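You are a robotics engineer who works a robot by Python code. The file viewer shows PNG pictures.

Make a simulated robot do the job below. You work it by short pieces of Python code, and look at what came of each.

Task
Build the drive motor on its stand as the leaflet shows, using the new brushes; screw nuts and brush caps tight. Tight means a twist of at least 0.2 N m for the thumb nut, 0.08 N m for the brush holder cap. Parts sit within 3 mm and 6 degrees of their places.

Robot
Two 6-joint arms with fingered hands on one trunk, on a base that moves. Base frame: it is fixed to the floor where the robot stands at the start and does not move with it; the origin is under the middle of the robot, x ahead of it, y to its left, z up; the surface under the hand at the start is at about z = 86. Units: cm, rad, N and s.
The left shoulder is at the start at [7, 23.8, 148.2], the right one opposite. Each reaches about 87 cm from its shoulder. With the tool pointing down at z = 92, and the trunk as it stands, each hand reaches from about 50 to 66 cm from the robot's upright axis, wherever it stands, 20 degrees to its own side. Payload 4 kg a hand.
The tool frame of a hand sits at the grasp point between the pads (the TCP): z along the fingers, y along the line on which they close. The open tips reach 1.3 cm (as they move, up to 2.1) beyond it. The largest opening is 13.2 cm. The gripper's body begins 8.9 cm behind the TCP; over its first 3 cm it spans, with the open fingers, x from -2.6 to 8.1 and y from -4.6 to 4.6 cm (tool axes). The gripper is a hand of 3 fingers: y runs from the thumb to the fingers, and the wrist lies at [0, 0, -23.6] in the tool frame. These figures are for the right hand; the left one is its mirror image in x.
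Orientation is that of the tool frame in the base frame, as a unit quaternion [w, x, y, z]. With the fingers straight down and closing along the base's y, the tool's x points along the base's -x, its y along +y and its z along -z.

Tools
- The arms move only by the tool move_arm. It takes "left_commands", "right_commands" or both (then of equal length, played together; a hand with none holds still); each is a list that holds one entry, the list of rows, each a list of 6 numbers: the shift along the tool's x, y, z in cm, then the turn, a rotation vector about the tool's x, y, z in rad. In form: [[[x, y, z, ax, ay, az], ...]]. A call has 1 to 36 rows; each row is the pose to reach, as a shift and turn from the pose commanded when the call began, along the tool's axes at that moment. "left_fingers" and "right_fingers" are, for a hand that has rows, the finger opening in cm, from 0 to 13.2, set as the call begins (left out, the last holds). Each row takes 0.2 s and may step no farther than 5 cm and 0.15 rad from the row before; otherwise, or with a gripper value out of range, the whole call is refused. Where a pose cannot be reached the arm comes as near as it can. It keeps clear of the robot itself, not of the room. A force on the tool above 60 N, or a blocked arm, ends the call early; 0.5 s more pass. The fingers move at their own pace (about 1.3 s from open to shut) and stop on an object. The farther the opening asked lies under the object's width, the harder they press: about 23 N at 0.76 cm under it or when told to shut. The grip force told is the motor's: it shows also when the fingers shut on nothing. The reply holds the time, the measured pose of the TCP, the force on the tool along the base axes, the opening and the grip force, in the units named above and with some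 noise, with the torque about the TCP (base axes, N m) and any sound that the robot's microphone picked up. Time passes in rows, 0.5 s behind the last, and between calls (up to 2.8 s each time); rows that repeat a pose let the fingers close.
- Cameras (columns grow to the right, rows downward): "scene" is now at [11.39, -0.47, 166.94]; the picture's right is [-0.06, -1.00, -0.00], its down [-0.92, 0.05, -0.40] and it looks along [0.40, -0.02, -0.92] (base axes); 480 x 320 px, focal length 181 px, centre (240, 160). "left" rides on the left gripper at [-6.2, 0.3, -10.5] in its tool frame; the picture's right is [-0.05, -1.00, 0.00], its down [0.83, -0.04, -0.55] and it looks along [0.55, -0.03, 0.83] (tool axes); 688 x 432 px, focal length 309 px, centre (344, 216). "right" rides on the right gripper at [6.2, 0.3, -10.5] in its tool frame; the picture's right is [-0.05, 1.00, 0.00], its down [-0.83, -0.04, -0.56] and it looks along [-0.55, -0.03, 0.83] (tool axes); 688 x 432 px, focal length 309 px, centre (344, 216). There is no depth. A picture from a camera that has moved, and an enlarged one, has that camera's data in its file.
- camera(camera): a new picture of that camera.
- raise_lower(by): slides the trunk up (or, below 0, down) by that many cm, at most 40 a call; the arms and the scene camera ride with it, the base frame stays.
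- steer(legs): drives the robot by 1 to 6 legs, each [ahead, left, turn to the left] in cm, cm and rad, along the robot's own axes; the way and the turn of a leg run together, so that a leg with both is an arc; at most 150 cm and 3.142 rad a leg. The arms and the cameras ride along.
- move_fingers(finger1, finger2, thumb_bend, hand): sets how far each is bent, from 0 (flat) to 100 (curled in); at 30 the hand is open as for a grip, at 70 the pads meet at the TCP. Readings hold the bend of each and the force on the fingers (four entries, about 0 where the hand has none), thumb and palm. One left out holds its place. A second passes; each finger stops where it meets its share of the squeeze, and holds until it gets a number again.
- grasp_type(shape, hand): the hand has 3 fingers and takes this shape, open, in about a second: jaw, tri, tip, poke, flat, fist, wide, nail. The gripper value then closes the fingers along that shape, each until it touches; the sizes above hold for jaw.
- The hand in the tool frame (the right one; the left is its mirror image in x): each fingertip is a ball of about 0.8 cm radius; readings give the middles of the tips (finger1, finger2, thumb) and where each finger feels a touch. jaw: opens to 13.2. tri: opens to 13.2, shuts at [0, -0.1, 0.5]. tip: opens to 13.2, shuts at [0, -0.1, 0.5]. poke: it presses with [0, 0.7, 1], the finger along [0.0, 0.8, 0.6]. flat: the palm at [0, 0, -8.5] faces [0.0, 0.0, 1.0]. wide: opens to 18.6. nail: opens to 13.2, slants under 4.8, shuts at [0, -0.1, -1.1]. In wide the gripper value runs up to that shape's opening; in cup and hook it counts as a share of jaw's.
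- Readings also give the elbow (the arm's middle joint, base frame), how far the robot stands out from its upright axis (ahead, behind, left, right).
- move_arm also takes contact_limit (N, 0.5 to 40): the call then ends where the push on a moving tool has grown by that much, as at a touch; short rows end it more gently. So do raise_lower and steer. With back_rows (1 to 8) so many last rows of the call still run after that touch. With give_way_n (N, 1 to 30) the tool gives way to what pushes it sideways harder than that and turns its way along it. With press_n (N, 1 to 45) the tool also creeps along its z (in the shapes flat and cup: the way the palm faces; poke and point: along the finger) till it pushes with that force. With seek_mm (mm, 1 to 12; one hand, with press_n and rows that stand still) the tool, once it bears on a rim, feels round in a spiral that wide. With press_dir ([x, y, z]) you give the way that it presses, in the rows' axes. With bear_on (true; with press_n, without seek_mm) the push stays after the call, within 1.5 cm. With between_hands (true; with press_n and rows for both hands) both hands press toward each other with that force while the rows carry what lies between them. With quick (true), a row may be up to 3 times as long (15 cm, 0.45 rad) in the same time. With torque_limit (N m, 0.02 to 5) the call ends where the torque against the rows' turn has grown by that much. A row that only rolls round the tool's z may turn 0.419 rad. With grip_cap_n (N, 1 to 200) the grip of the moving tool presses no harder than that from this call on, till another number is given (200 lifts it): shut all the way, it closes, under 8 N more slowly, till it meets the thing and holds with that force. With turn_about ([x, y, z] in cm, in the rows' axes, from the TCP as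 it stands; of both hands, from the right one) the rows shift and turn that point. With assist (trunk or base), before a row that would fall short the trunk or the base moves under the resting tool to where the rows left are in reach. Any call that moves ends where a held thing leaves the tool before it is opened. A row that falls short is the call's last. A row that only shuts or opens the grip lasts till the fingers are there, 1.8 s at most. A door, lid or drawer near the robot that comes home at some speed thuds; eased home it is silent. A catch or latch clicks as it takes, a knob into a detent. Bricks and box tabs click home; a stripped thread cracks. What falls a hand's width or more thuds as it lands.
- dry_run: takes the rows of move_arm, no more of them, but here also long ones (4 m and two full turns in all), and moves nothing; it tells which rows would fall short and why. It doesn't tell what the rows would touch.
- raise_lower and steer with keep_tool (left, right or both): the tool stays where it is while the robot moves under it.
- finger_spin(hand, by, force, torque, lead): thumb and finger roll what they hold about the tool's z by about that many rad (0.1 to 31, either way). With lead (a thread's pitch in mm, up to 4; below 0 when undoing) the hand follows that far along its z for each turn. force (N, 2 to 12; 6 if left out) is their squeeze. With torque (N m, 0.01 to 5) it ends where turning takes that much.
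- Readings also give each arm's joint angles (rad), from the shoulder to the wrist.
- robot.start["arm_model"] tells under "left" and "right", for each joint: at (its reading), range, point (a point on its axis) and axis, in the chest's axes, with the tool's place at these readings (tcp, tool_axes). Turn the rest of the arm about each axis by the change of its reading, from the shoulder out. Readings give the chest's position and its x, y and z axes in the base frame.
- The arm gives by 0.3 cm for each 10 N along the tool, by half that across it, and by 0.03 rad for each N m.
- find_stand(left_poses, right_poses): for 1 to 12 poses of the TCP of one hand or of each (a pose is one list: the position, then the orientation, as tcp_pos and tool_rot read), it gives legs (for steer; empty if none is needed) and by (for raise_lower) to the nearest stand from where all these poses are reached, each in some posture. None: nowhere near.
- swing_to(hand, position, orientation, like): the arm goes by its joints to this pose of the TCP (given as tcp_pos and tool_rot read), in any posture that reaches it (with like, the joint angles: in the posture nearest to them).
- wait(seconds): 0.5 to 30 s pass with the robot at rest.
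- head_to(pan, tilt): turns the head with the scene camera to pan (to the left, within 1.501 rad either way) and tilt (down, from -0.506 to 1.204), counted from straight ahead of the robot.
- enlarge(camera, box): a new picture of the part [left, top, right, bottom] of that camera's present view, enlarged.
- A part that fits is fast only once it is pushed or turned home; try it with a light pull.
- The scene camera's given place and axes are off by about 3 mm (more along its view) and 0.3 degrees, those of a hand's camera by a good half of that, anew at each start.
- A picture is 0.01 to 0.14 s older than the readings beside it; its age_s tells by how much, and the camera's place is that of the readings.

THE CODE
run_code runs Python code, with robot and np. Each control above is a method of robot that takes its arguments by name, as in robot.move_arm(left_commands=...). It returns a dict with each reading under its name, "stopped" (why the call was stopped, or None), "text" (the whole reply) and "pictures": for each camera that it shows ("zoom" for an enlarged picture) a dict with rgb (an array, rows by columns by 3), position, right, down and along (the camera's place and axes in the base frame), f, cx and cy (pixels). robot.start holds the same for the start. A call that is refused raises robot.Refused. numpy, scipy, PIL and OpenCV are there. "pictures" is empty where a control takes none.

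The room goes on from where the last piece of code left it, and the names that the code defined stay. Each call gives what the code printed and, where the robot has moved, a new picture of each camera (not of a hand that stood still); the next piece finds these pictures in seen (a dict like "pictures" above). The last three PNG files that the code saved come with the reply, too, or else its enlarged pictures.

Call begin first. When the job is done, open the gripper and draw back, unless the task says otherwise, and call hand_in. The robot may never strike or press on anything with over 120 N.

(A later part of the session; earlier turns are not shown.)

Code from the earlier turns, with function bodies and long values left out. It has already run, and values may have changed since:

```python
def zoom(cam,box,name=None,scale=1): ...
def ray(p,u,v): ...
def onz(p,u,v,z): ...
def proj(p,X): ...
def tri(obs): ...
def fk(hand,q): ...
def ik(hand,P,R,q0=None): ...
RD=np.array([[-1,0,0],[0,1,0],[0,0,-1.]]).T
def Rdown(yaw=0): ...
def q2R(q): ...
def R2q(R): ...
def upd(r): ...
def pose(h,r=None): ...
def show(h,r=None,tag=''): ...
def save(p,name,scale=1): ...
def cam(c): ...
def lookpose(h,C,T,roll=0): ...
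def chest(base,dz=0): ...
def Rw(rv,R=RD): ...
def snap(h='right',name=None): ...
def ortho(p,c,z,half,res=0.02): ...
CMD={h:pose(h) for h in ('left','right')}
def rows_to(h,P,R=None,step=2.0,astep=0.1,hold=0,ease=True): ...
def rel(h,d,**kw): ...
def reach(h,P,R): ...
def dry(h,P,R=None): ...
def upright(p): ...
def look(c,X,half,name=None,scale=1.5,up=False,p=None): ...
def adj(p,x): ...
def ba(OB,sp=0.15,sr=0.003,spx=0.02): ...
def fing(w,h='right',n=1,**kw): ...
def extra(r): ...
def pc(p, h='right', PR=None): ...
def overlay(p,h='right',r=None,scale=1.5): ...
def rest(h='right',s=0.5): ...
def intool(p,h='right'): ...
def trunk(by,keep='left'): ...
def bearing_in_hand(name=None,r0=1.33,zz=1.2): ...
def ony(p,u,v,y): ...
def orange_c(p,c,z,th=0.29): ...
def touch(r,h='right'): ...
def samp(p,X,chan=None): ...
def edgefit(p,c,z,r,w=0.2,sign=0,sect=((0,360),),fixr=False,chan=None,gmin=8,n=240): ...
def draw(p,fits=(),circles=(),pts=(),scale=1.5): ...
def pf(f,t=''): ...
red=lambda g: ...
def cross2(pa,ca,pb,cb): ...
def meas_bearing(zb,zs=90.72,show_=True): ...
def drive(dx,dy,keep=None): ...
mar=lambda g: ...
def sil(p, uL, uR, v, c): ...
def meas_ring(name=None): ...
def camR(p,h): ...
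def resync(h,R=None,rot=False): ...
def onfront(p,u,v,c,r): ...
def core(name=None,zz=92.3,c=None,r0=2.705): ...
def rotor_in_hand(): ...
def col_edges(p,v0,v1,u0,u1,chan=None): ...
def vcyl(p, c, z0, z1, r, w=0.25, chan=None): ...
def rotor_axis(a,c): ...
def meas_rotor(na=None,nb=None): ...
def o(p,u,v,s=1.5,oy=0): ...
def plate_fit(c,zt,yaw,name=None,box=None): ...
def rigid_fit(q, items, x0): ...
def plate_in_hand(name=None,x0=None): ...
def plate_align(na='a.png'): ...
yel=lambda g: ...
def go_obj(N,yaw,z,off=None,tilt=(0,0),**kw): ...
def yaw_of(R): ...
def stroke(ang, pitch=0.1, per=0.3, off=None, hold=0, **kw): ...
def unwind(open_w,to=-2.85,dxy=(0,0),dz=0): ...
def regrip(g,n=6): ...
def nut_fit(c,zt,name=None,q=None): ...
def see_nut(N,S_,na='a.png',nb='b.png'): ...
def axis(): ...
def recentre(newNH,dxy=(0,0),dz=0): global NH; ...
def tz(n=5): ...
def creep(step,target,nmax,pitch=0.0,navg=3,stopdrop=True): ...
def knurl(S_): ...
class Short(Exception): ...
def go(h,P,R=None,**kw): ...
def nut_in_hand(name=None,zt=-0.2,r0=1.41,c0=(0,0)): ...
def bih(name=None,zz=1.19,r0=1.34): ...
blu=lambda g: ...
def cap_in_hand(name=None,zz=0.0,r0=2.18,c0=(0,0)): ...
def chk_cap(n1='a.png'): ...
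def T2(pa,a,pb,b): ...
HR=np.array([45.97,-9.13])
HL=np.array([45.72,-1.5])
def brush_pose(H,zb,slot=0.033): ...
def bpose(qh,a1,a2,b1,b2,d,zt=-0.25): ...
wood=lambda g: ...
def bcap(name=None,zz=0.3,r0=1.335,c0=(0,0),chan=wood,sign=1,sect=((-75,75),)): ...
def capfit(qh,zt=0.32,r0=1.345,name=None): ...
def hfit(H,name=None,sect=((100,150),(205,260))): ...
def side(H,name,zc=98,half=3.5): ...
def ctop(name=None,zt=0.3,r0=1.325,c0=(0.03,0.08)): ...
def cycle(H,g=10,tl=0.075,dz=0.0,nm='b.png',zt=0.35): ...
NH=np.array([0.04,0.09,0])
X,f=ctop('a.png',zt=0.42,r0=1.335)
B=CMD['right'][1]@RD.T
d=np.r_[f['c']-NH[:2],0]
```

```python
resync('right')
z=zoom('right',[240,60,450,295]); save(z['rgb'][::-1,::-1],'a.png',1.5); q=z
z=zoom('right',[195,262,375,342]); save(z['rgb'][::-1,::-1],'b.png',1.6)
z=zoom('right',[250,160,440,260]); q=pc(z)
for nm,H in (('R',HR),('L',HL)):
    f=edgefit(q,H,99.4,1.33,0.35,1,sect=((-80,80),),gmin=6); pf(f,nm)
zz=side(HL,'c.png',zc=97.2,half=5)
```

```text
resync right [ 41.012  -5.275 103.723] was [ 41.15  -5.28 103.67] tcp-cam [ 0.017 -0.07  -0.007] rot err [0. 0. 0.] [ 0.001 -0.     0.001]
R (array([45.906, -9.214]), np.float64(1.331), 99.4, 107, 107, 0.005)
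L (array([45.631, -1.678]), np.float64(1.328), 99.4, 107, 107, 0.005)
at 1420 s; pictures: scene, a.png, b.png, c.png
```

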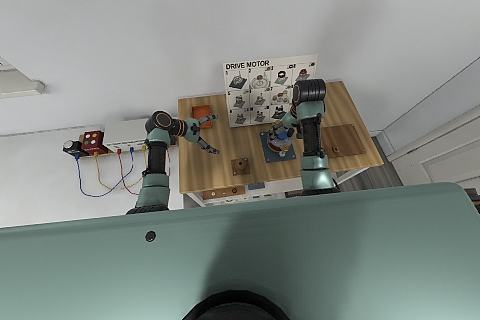

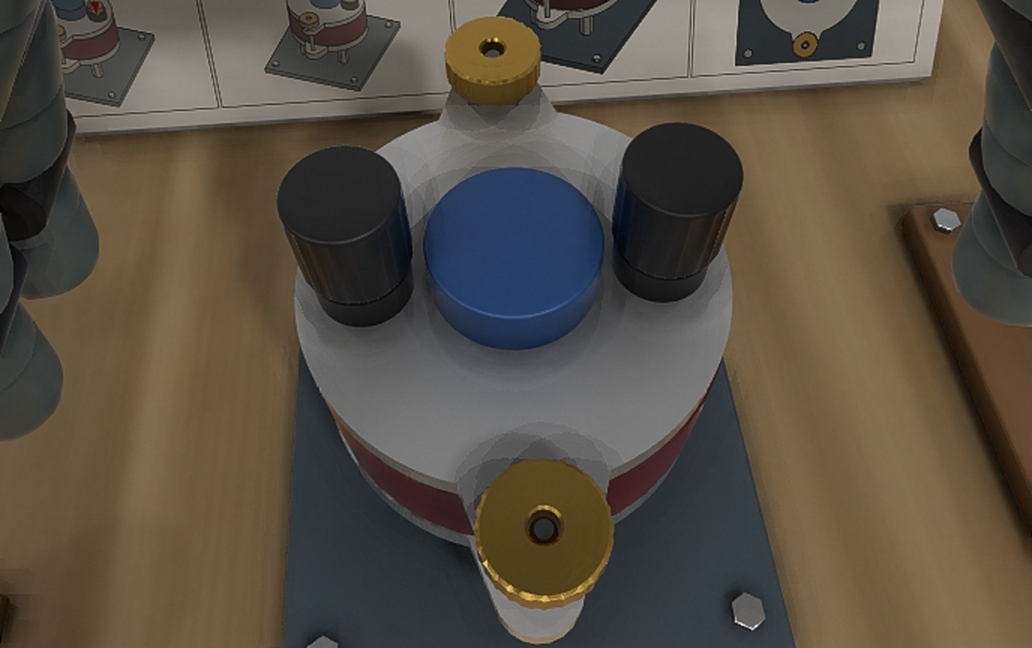

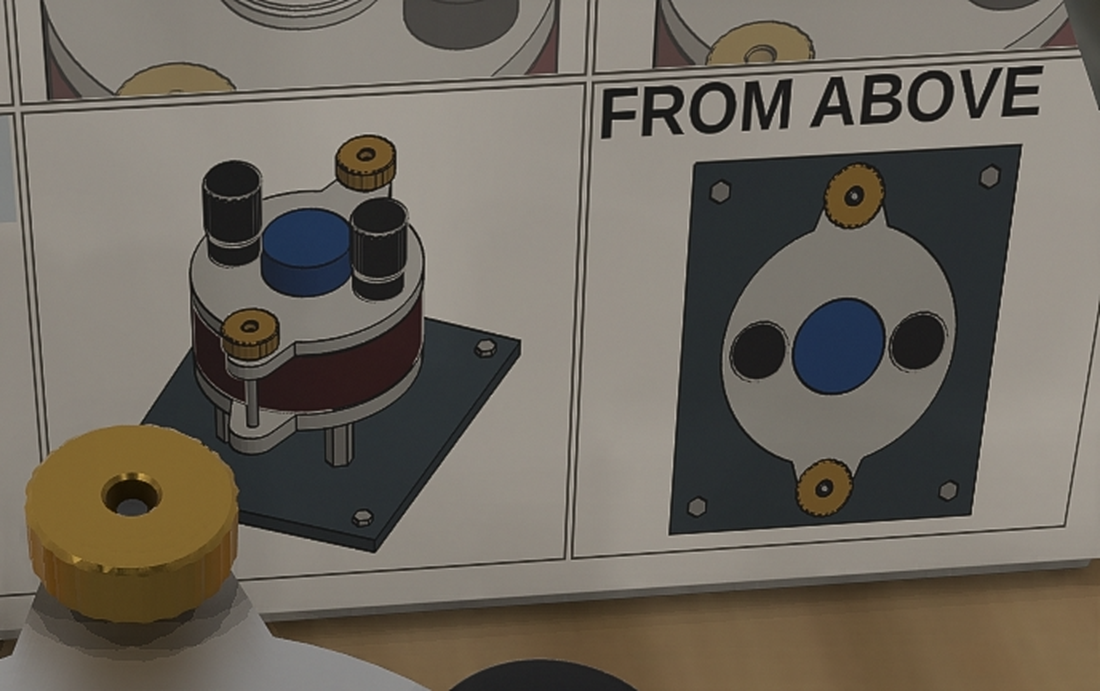

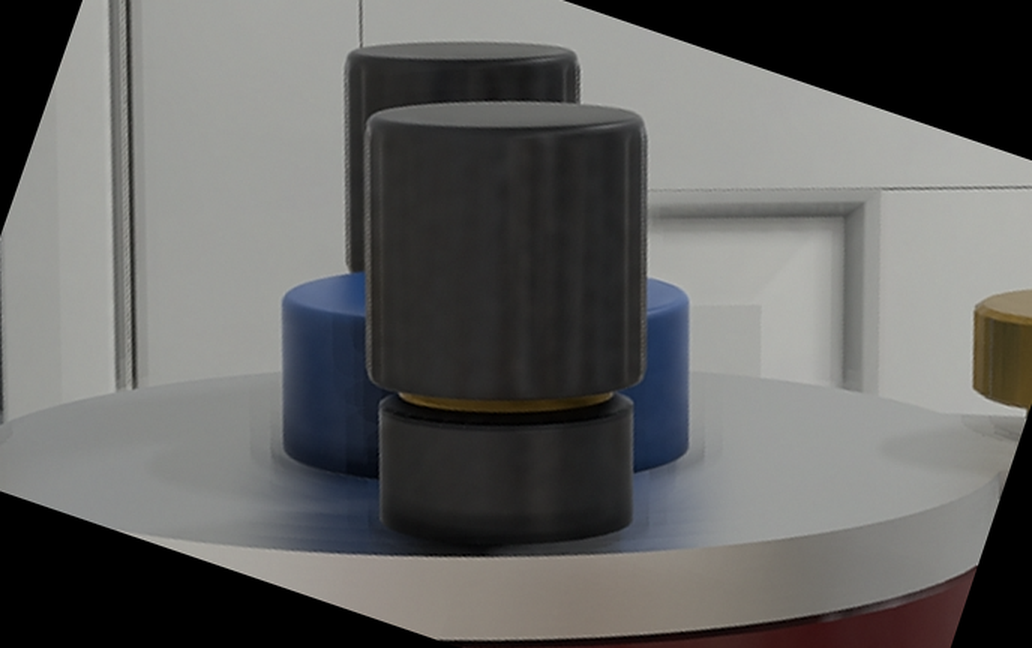

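```python
print(dry('right',[44,-12,103.7],Rdown(0)),dry('right',[40,-34,105],Rdown(0)))
go('right',[44,-12,103.7],Rdown(0),step=1.5)
go('right',[40,-34,105],Rdown(0),step=2)
PL=CMD['left'][0]+[0,10,7]
if dry('left',PL): go('left',PL,step=1.5)
r=upd(robot.wait(seconds=3)); print(extra(r),r['left_width'],r['right_width'],r['left_tcp_pos'],r['right_tcp_pos'])
z=look('left',[45.85,-5.4,93],16,'a.png',up=True)
z=zoom('scene',[170,50,400,195],'b.png',2)
```

```text
True True
 right P [ 43.97 -12.14 103.72] rv [ 0.    -0.002 -0.004] F [0.2, -0.2, -0.8] T [0.0, 0.03, -0.01] w 13.06 g 0.1 stop None
 right P [ 40.05 -34.19 104.79] rv [ 0.    -0.004 -0.004] F [0.3, -0.4, -0.5] T [0.03, -0.02, -0.04] w 13.06 g 0.0 stop None
 left P [ 47.11  33.84 106.79] rv [-0.812  0.348  1.233] F [0.7, -0.2, -0.6] T [-0.04, 0.01, 0.03] w 13.2 g 0.1 stop None
[] 13.2 13.06 [47.11, 33.8, 106.79] [40.06, -34.15, 104.8]
at 1432 s; pictures: scene, right, left, a.png, b.png
```

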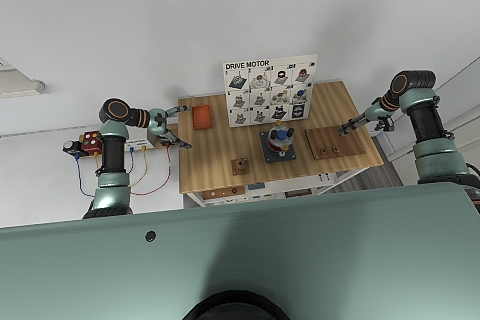

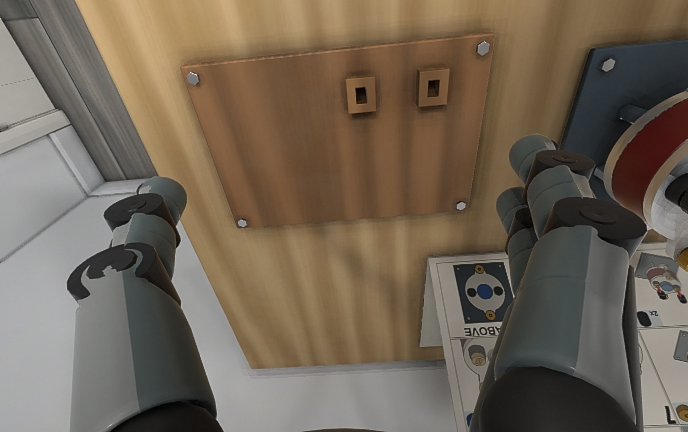

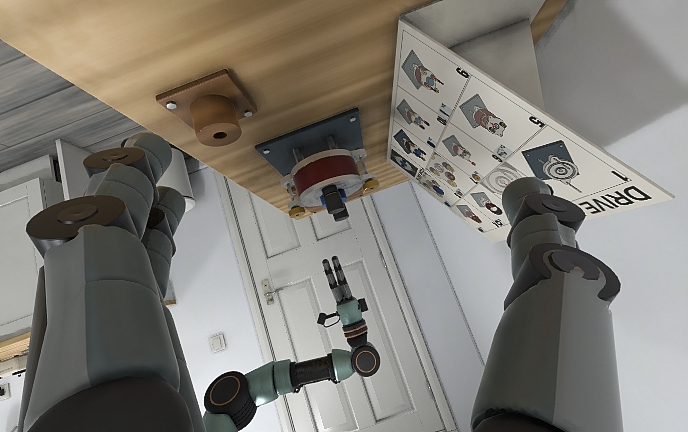

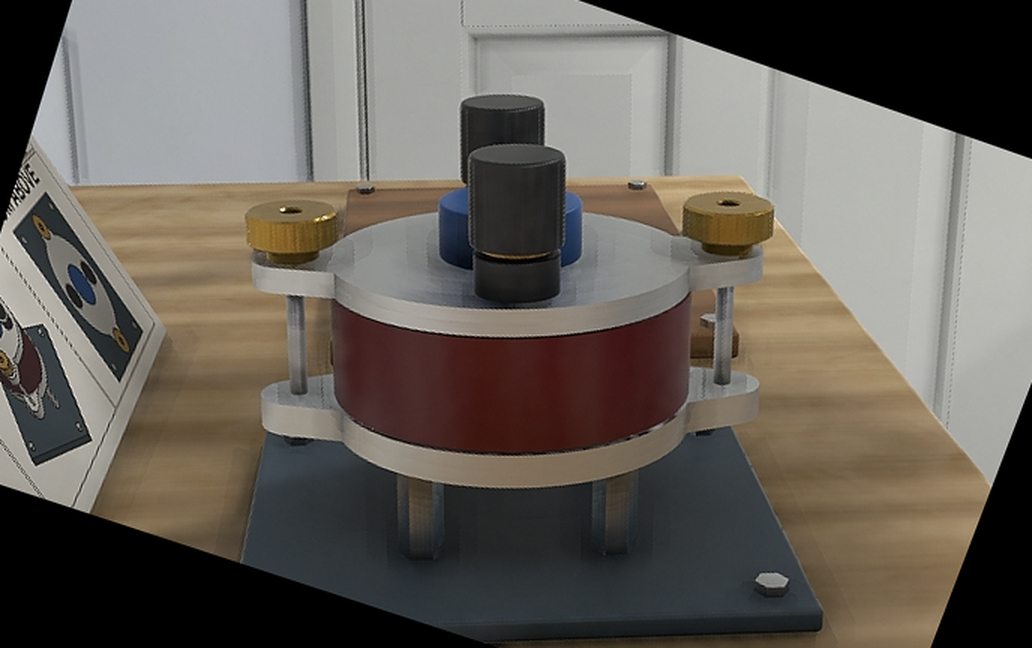

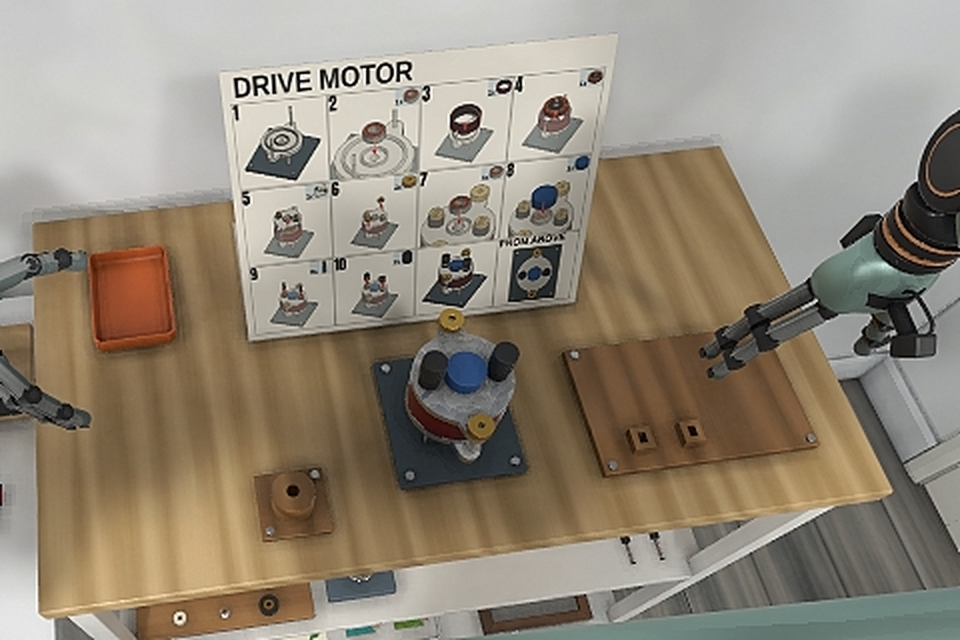

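```python
z=zoom('scene',[300,160,350,192],'a.png',2)
z=zoom('scene',[190,165,330,215],'b.png',2.2)
```

```text
at 1432 s; pictures: a.png, b.png
```

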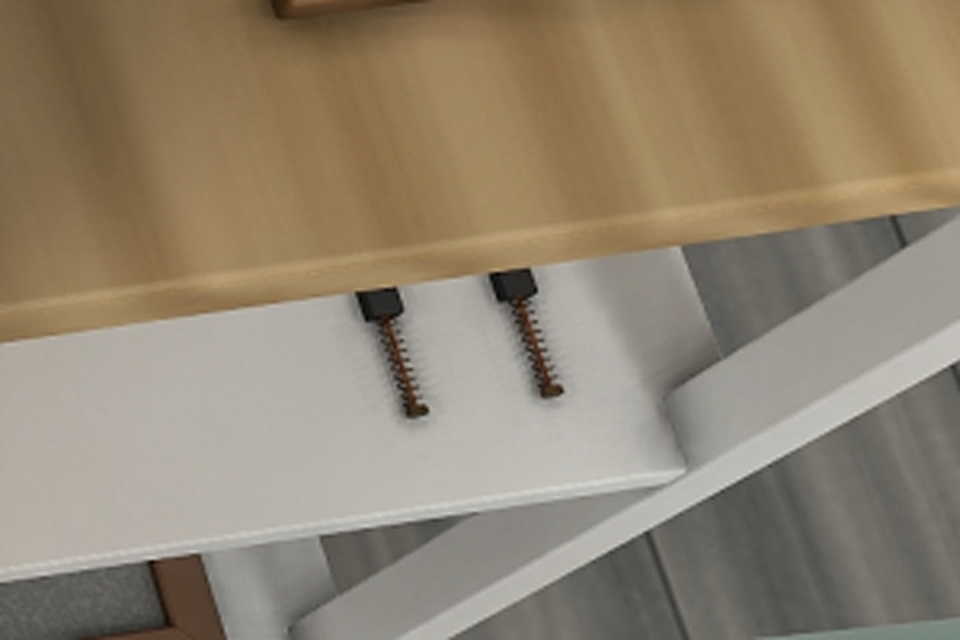

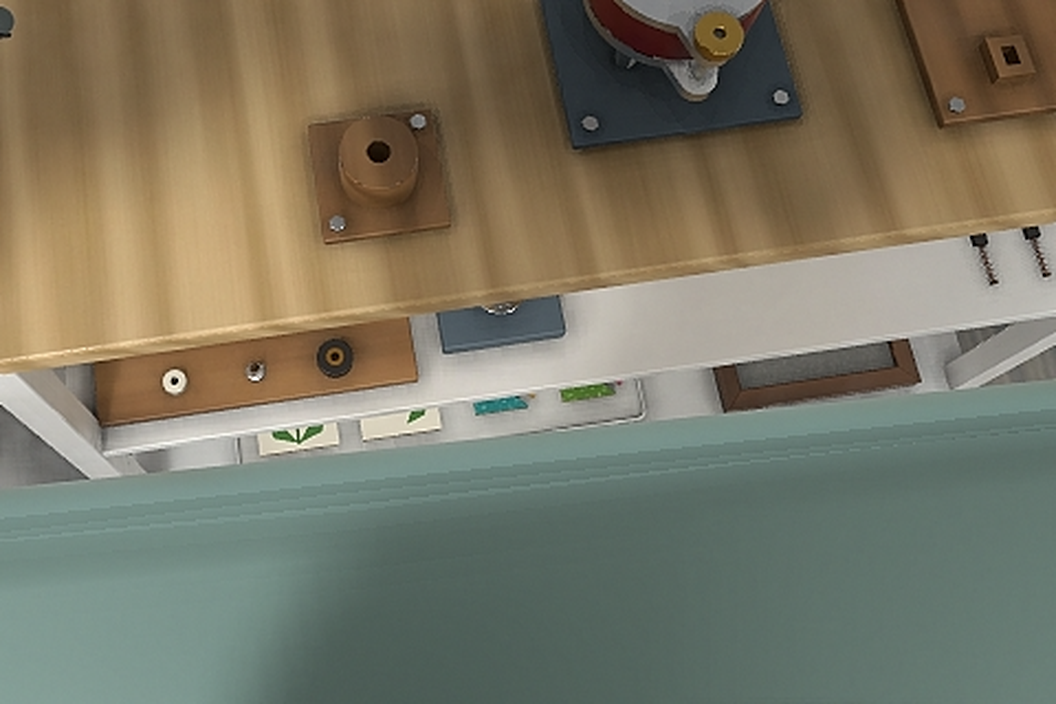

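```python
p=cam('scene')
z=zoom('scene',[300,160,350,192])
print('table edge',onz(z,380/2,250/2,86),onz(z,900/2,175/2,86))
for zs in (55,60,65,70):
    print(zs,onz(z,415/2,412/2,zs),onz(z,380/2,292/2,zs),onz(z,552/2,392/2,zs))
for P in ([24,-38,97],[22,-40,95],[25,-38,93]):
    print(P,dry('right',P,Rdown(0)))
```

```text
table edge [ 29.952 -22.011  86.   ] [ 30.554 -35.28   86.   ]
55 [ 33.705 -37.093  55.   ] [ 37.92  -37.096  55.   ] [ 33.915 -41.819  55.   ]
60 [ 32.44  -34.612  60.   ] [ 36.465 -34.615  60.   ] [ 32.64  -39.125  60.   ]
65 [ 31.174 -32.131  65.   ] [ 35.01  -32.133  65.   ] [ 31.365 -36.432  65.   ]
70 [ 29.909 -29.65   70.   ] [ 33.555 -29.652  70.   ] [ 30.09  -33.738  70.   ]
[24, -38, 97] True
[22, -40, 95] True
[25, -38, 93] True
at 1432 s; pictures: scene, 2098_zoom.png
```

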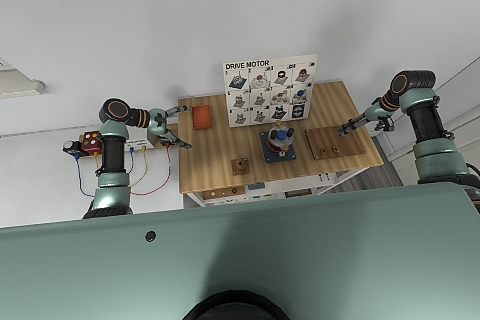

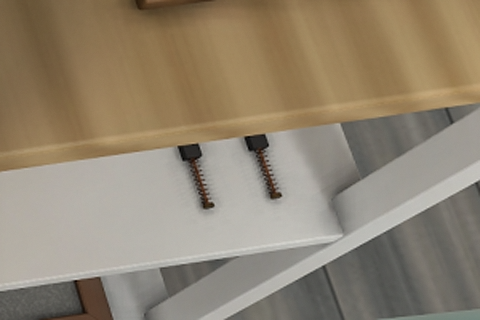

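```python
go('right',[23,-38,103],Rdown(0),step=2)
go('right',[22,-38,95],Rdown(0),step=1.5,contact_limit=8)
upd(robot.wait(seconds=0.5))
sv=look('right',[34.5,-35.5,63],7,'a.png')
```

```text
right P [ 29.69 -36.28 103.45] rv [ 0.    -0.004 -0.004] F [0.1, -0.2, 0.6] T [-0.02, 0.0, -0.02] w 13.06 g 0.0 stop None
    ["right hand out of reach, approached as far as the arm can: row 9 (row 9: the arm can't take that pose from this posture; short by 2.0 cm and 0.0 rad)"]
Traceback (most recent call last):
  File "code200", line 2, in <module>
    go('right',[23,-38,103],Rdown(0),step=2)
    ~~^^^^^^^^^^^^^^^^^^^^^^^^^^^^^^^^^^^^^^
  File "code106", line 20, in go
    CMD[h]=pose(h); raise Short(extra(r))
                    ^^^^^^^^^^^^^^^^^^^^^
Short: ["right hand out of reach, approached as far as the arm can: row 9 (row 9: the arm can't take that pose from this posture; short by 2.0 cm and 0.0 rad)"]
at 1434 s; pictures: scene, right
```

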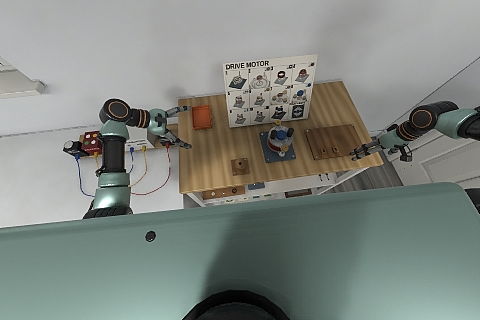

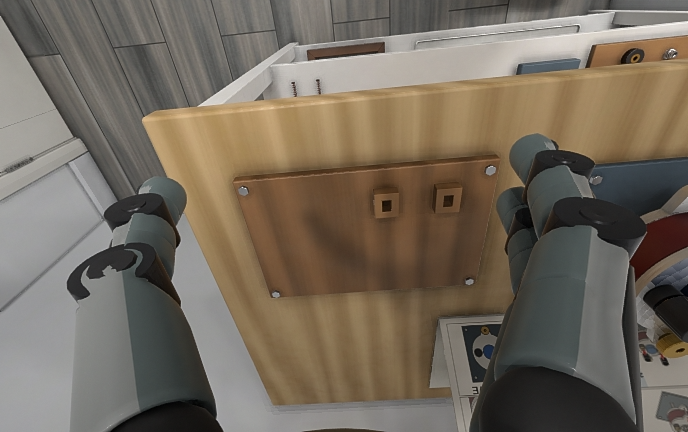

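```python
resync('right',Rdown(0))
if dry('right',[29.5,-38,95],Rdown(0)):
    go('right',[29.5,-38,95],Rdown(0),step=1.5)
    if dry('right',[22,-39,94],Rdown(0)):
        go('right',[22,-39,94],Rdown(0),step=1.5)
upd(robot.wait(seconds=0.5))
sv=look('right',[34.5,-36,62],7,'a.png')
```

```text
resync right [ 29.763 -36.319 103.508] was [ 29.69 -36.28 103.45] tcp-cam [-0.085  0.098 -0.096] rot err [ 0.    -0.002 -0.004] [ 0.001 -0.003 -0.004]
 right P [ 29.6  -37.91  95.07] rv [ 0.006 -0.002 -0.004] F [-0.9, 1.2, 0.0] T [-0.02, 0.0, 0.01] w 13.06 g 0.1 stop None
 right P [ 21.98 -38.86  93.97] rv [ 0.004 -0.002 -0.004] F [1.1, -0.2, 0.0] T [-0.02, 0.0, -0.01] w 13.06 g 0.1 stop None
at 1439 s; pictures: scene, right, a.png
```

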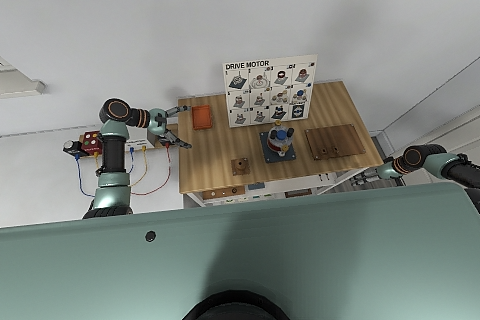

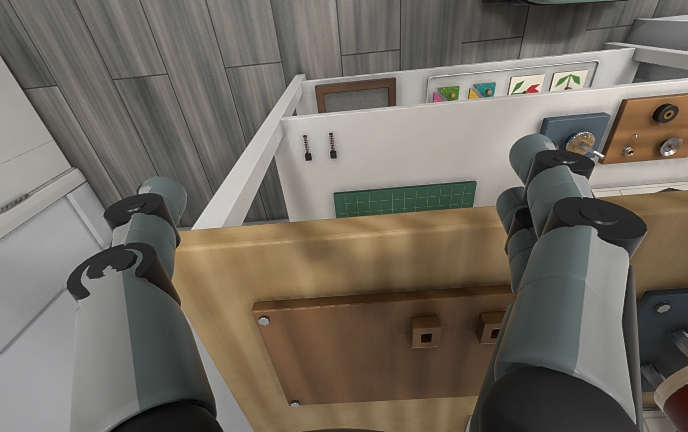

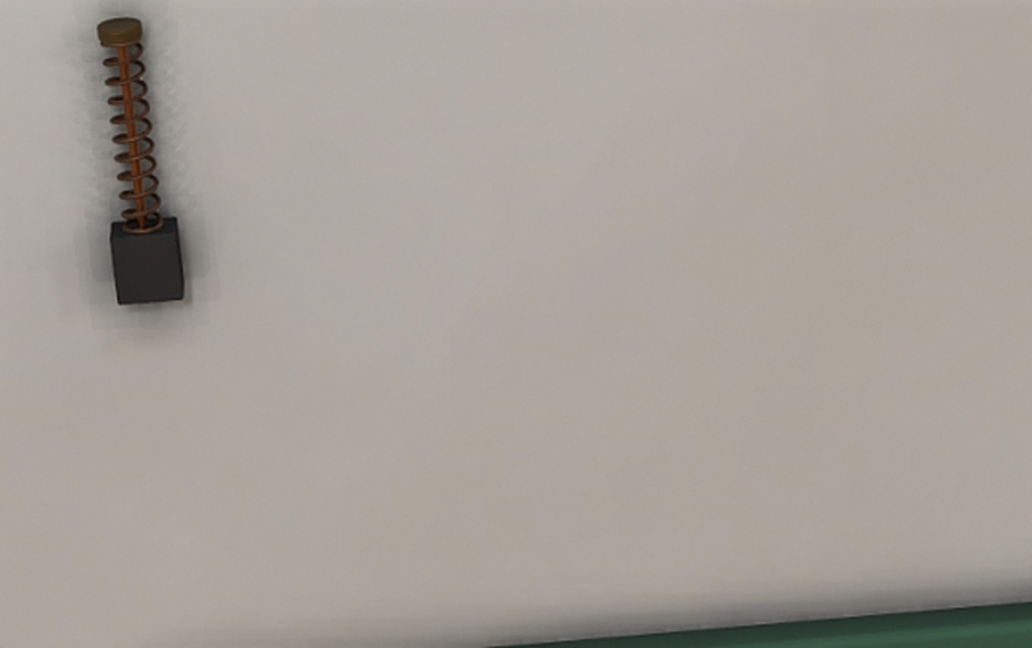

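```python
z=zoom('right',[285,125,355,169],'a.png',1.5)
if dry('right',[31,-39,98],Rdown(0)): go('right',[31,-39,98],Rdown(0),step=1.5)
r=upd(robot.wait(seconds=1)); print(extra(r),r['right_tcp_pos'],r['left_tcp_pos'])
z=zoom('scene',[170,50,400,195],'b.png',2)
```

```text
right P [ 31.12 -39.1   98.09] rv [ 0.006 -0.002 -0.004] F [-0.6, -0.6, 1.5] T [0.02, -0.01, 0.05] w 13.06 g 0.0 stop None
[] [31.11, -39.11, 98.08] [47.0, 33.96, 106.92]
at 1443 s; pictures: scene, right, a.png, b.png
```

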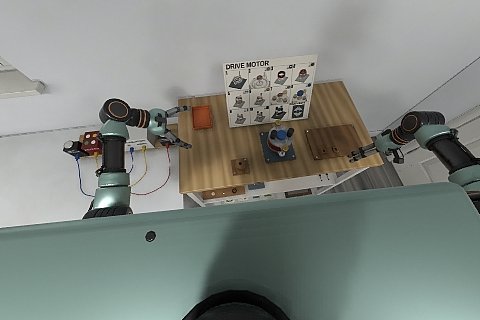

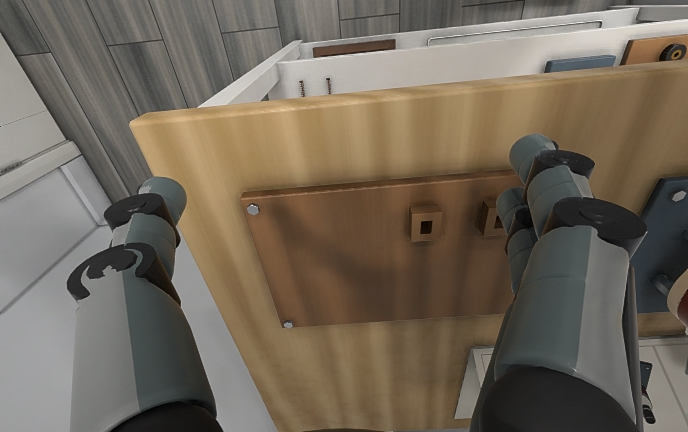

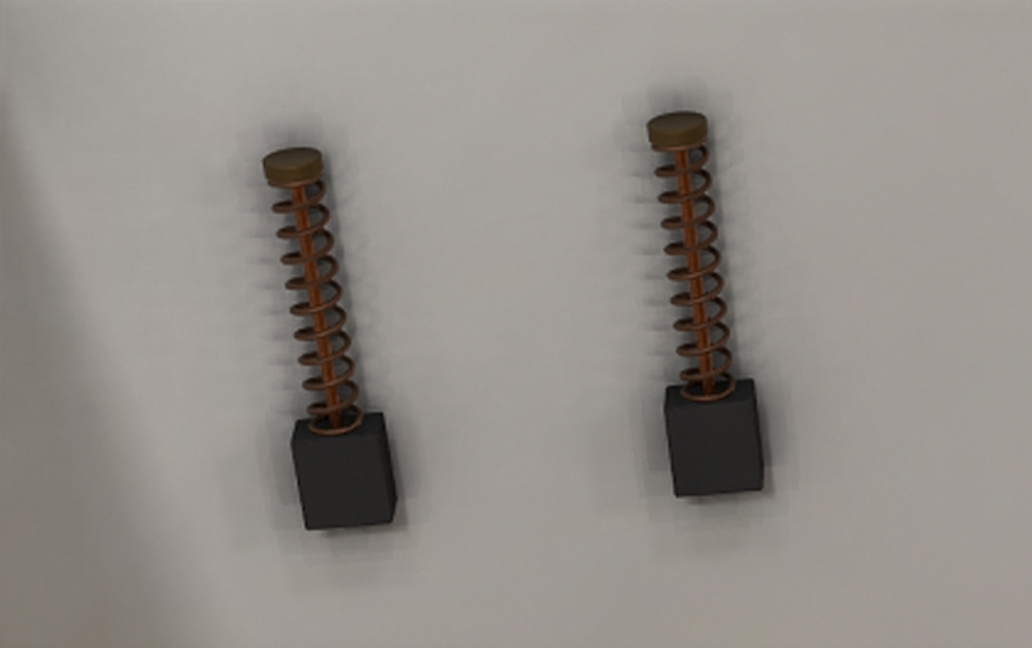

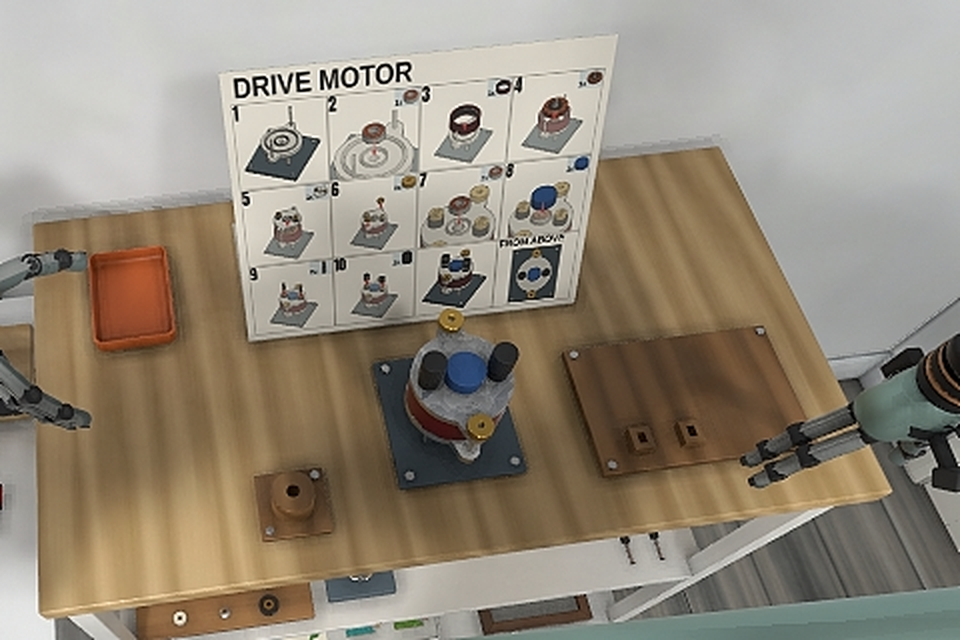

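Request:
hand_in()

```text
Handed in.
```

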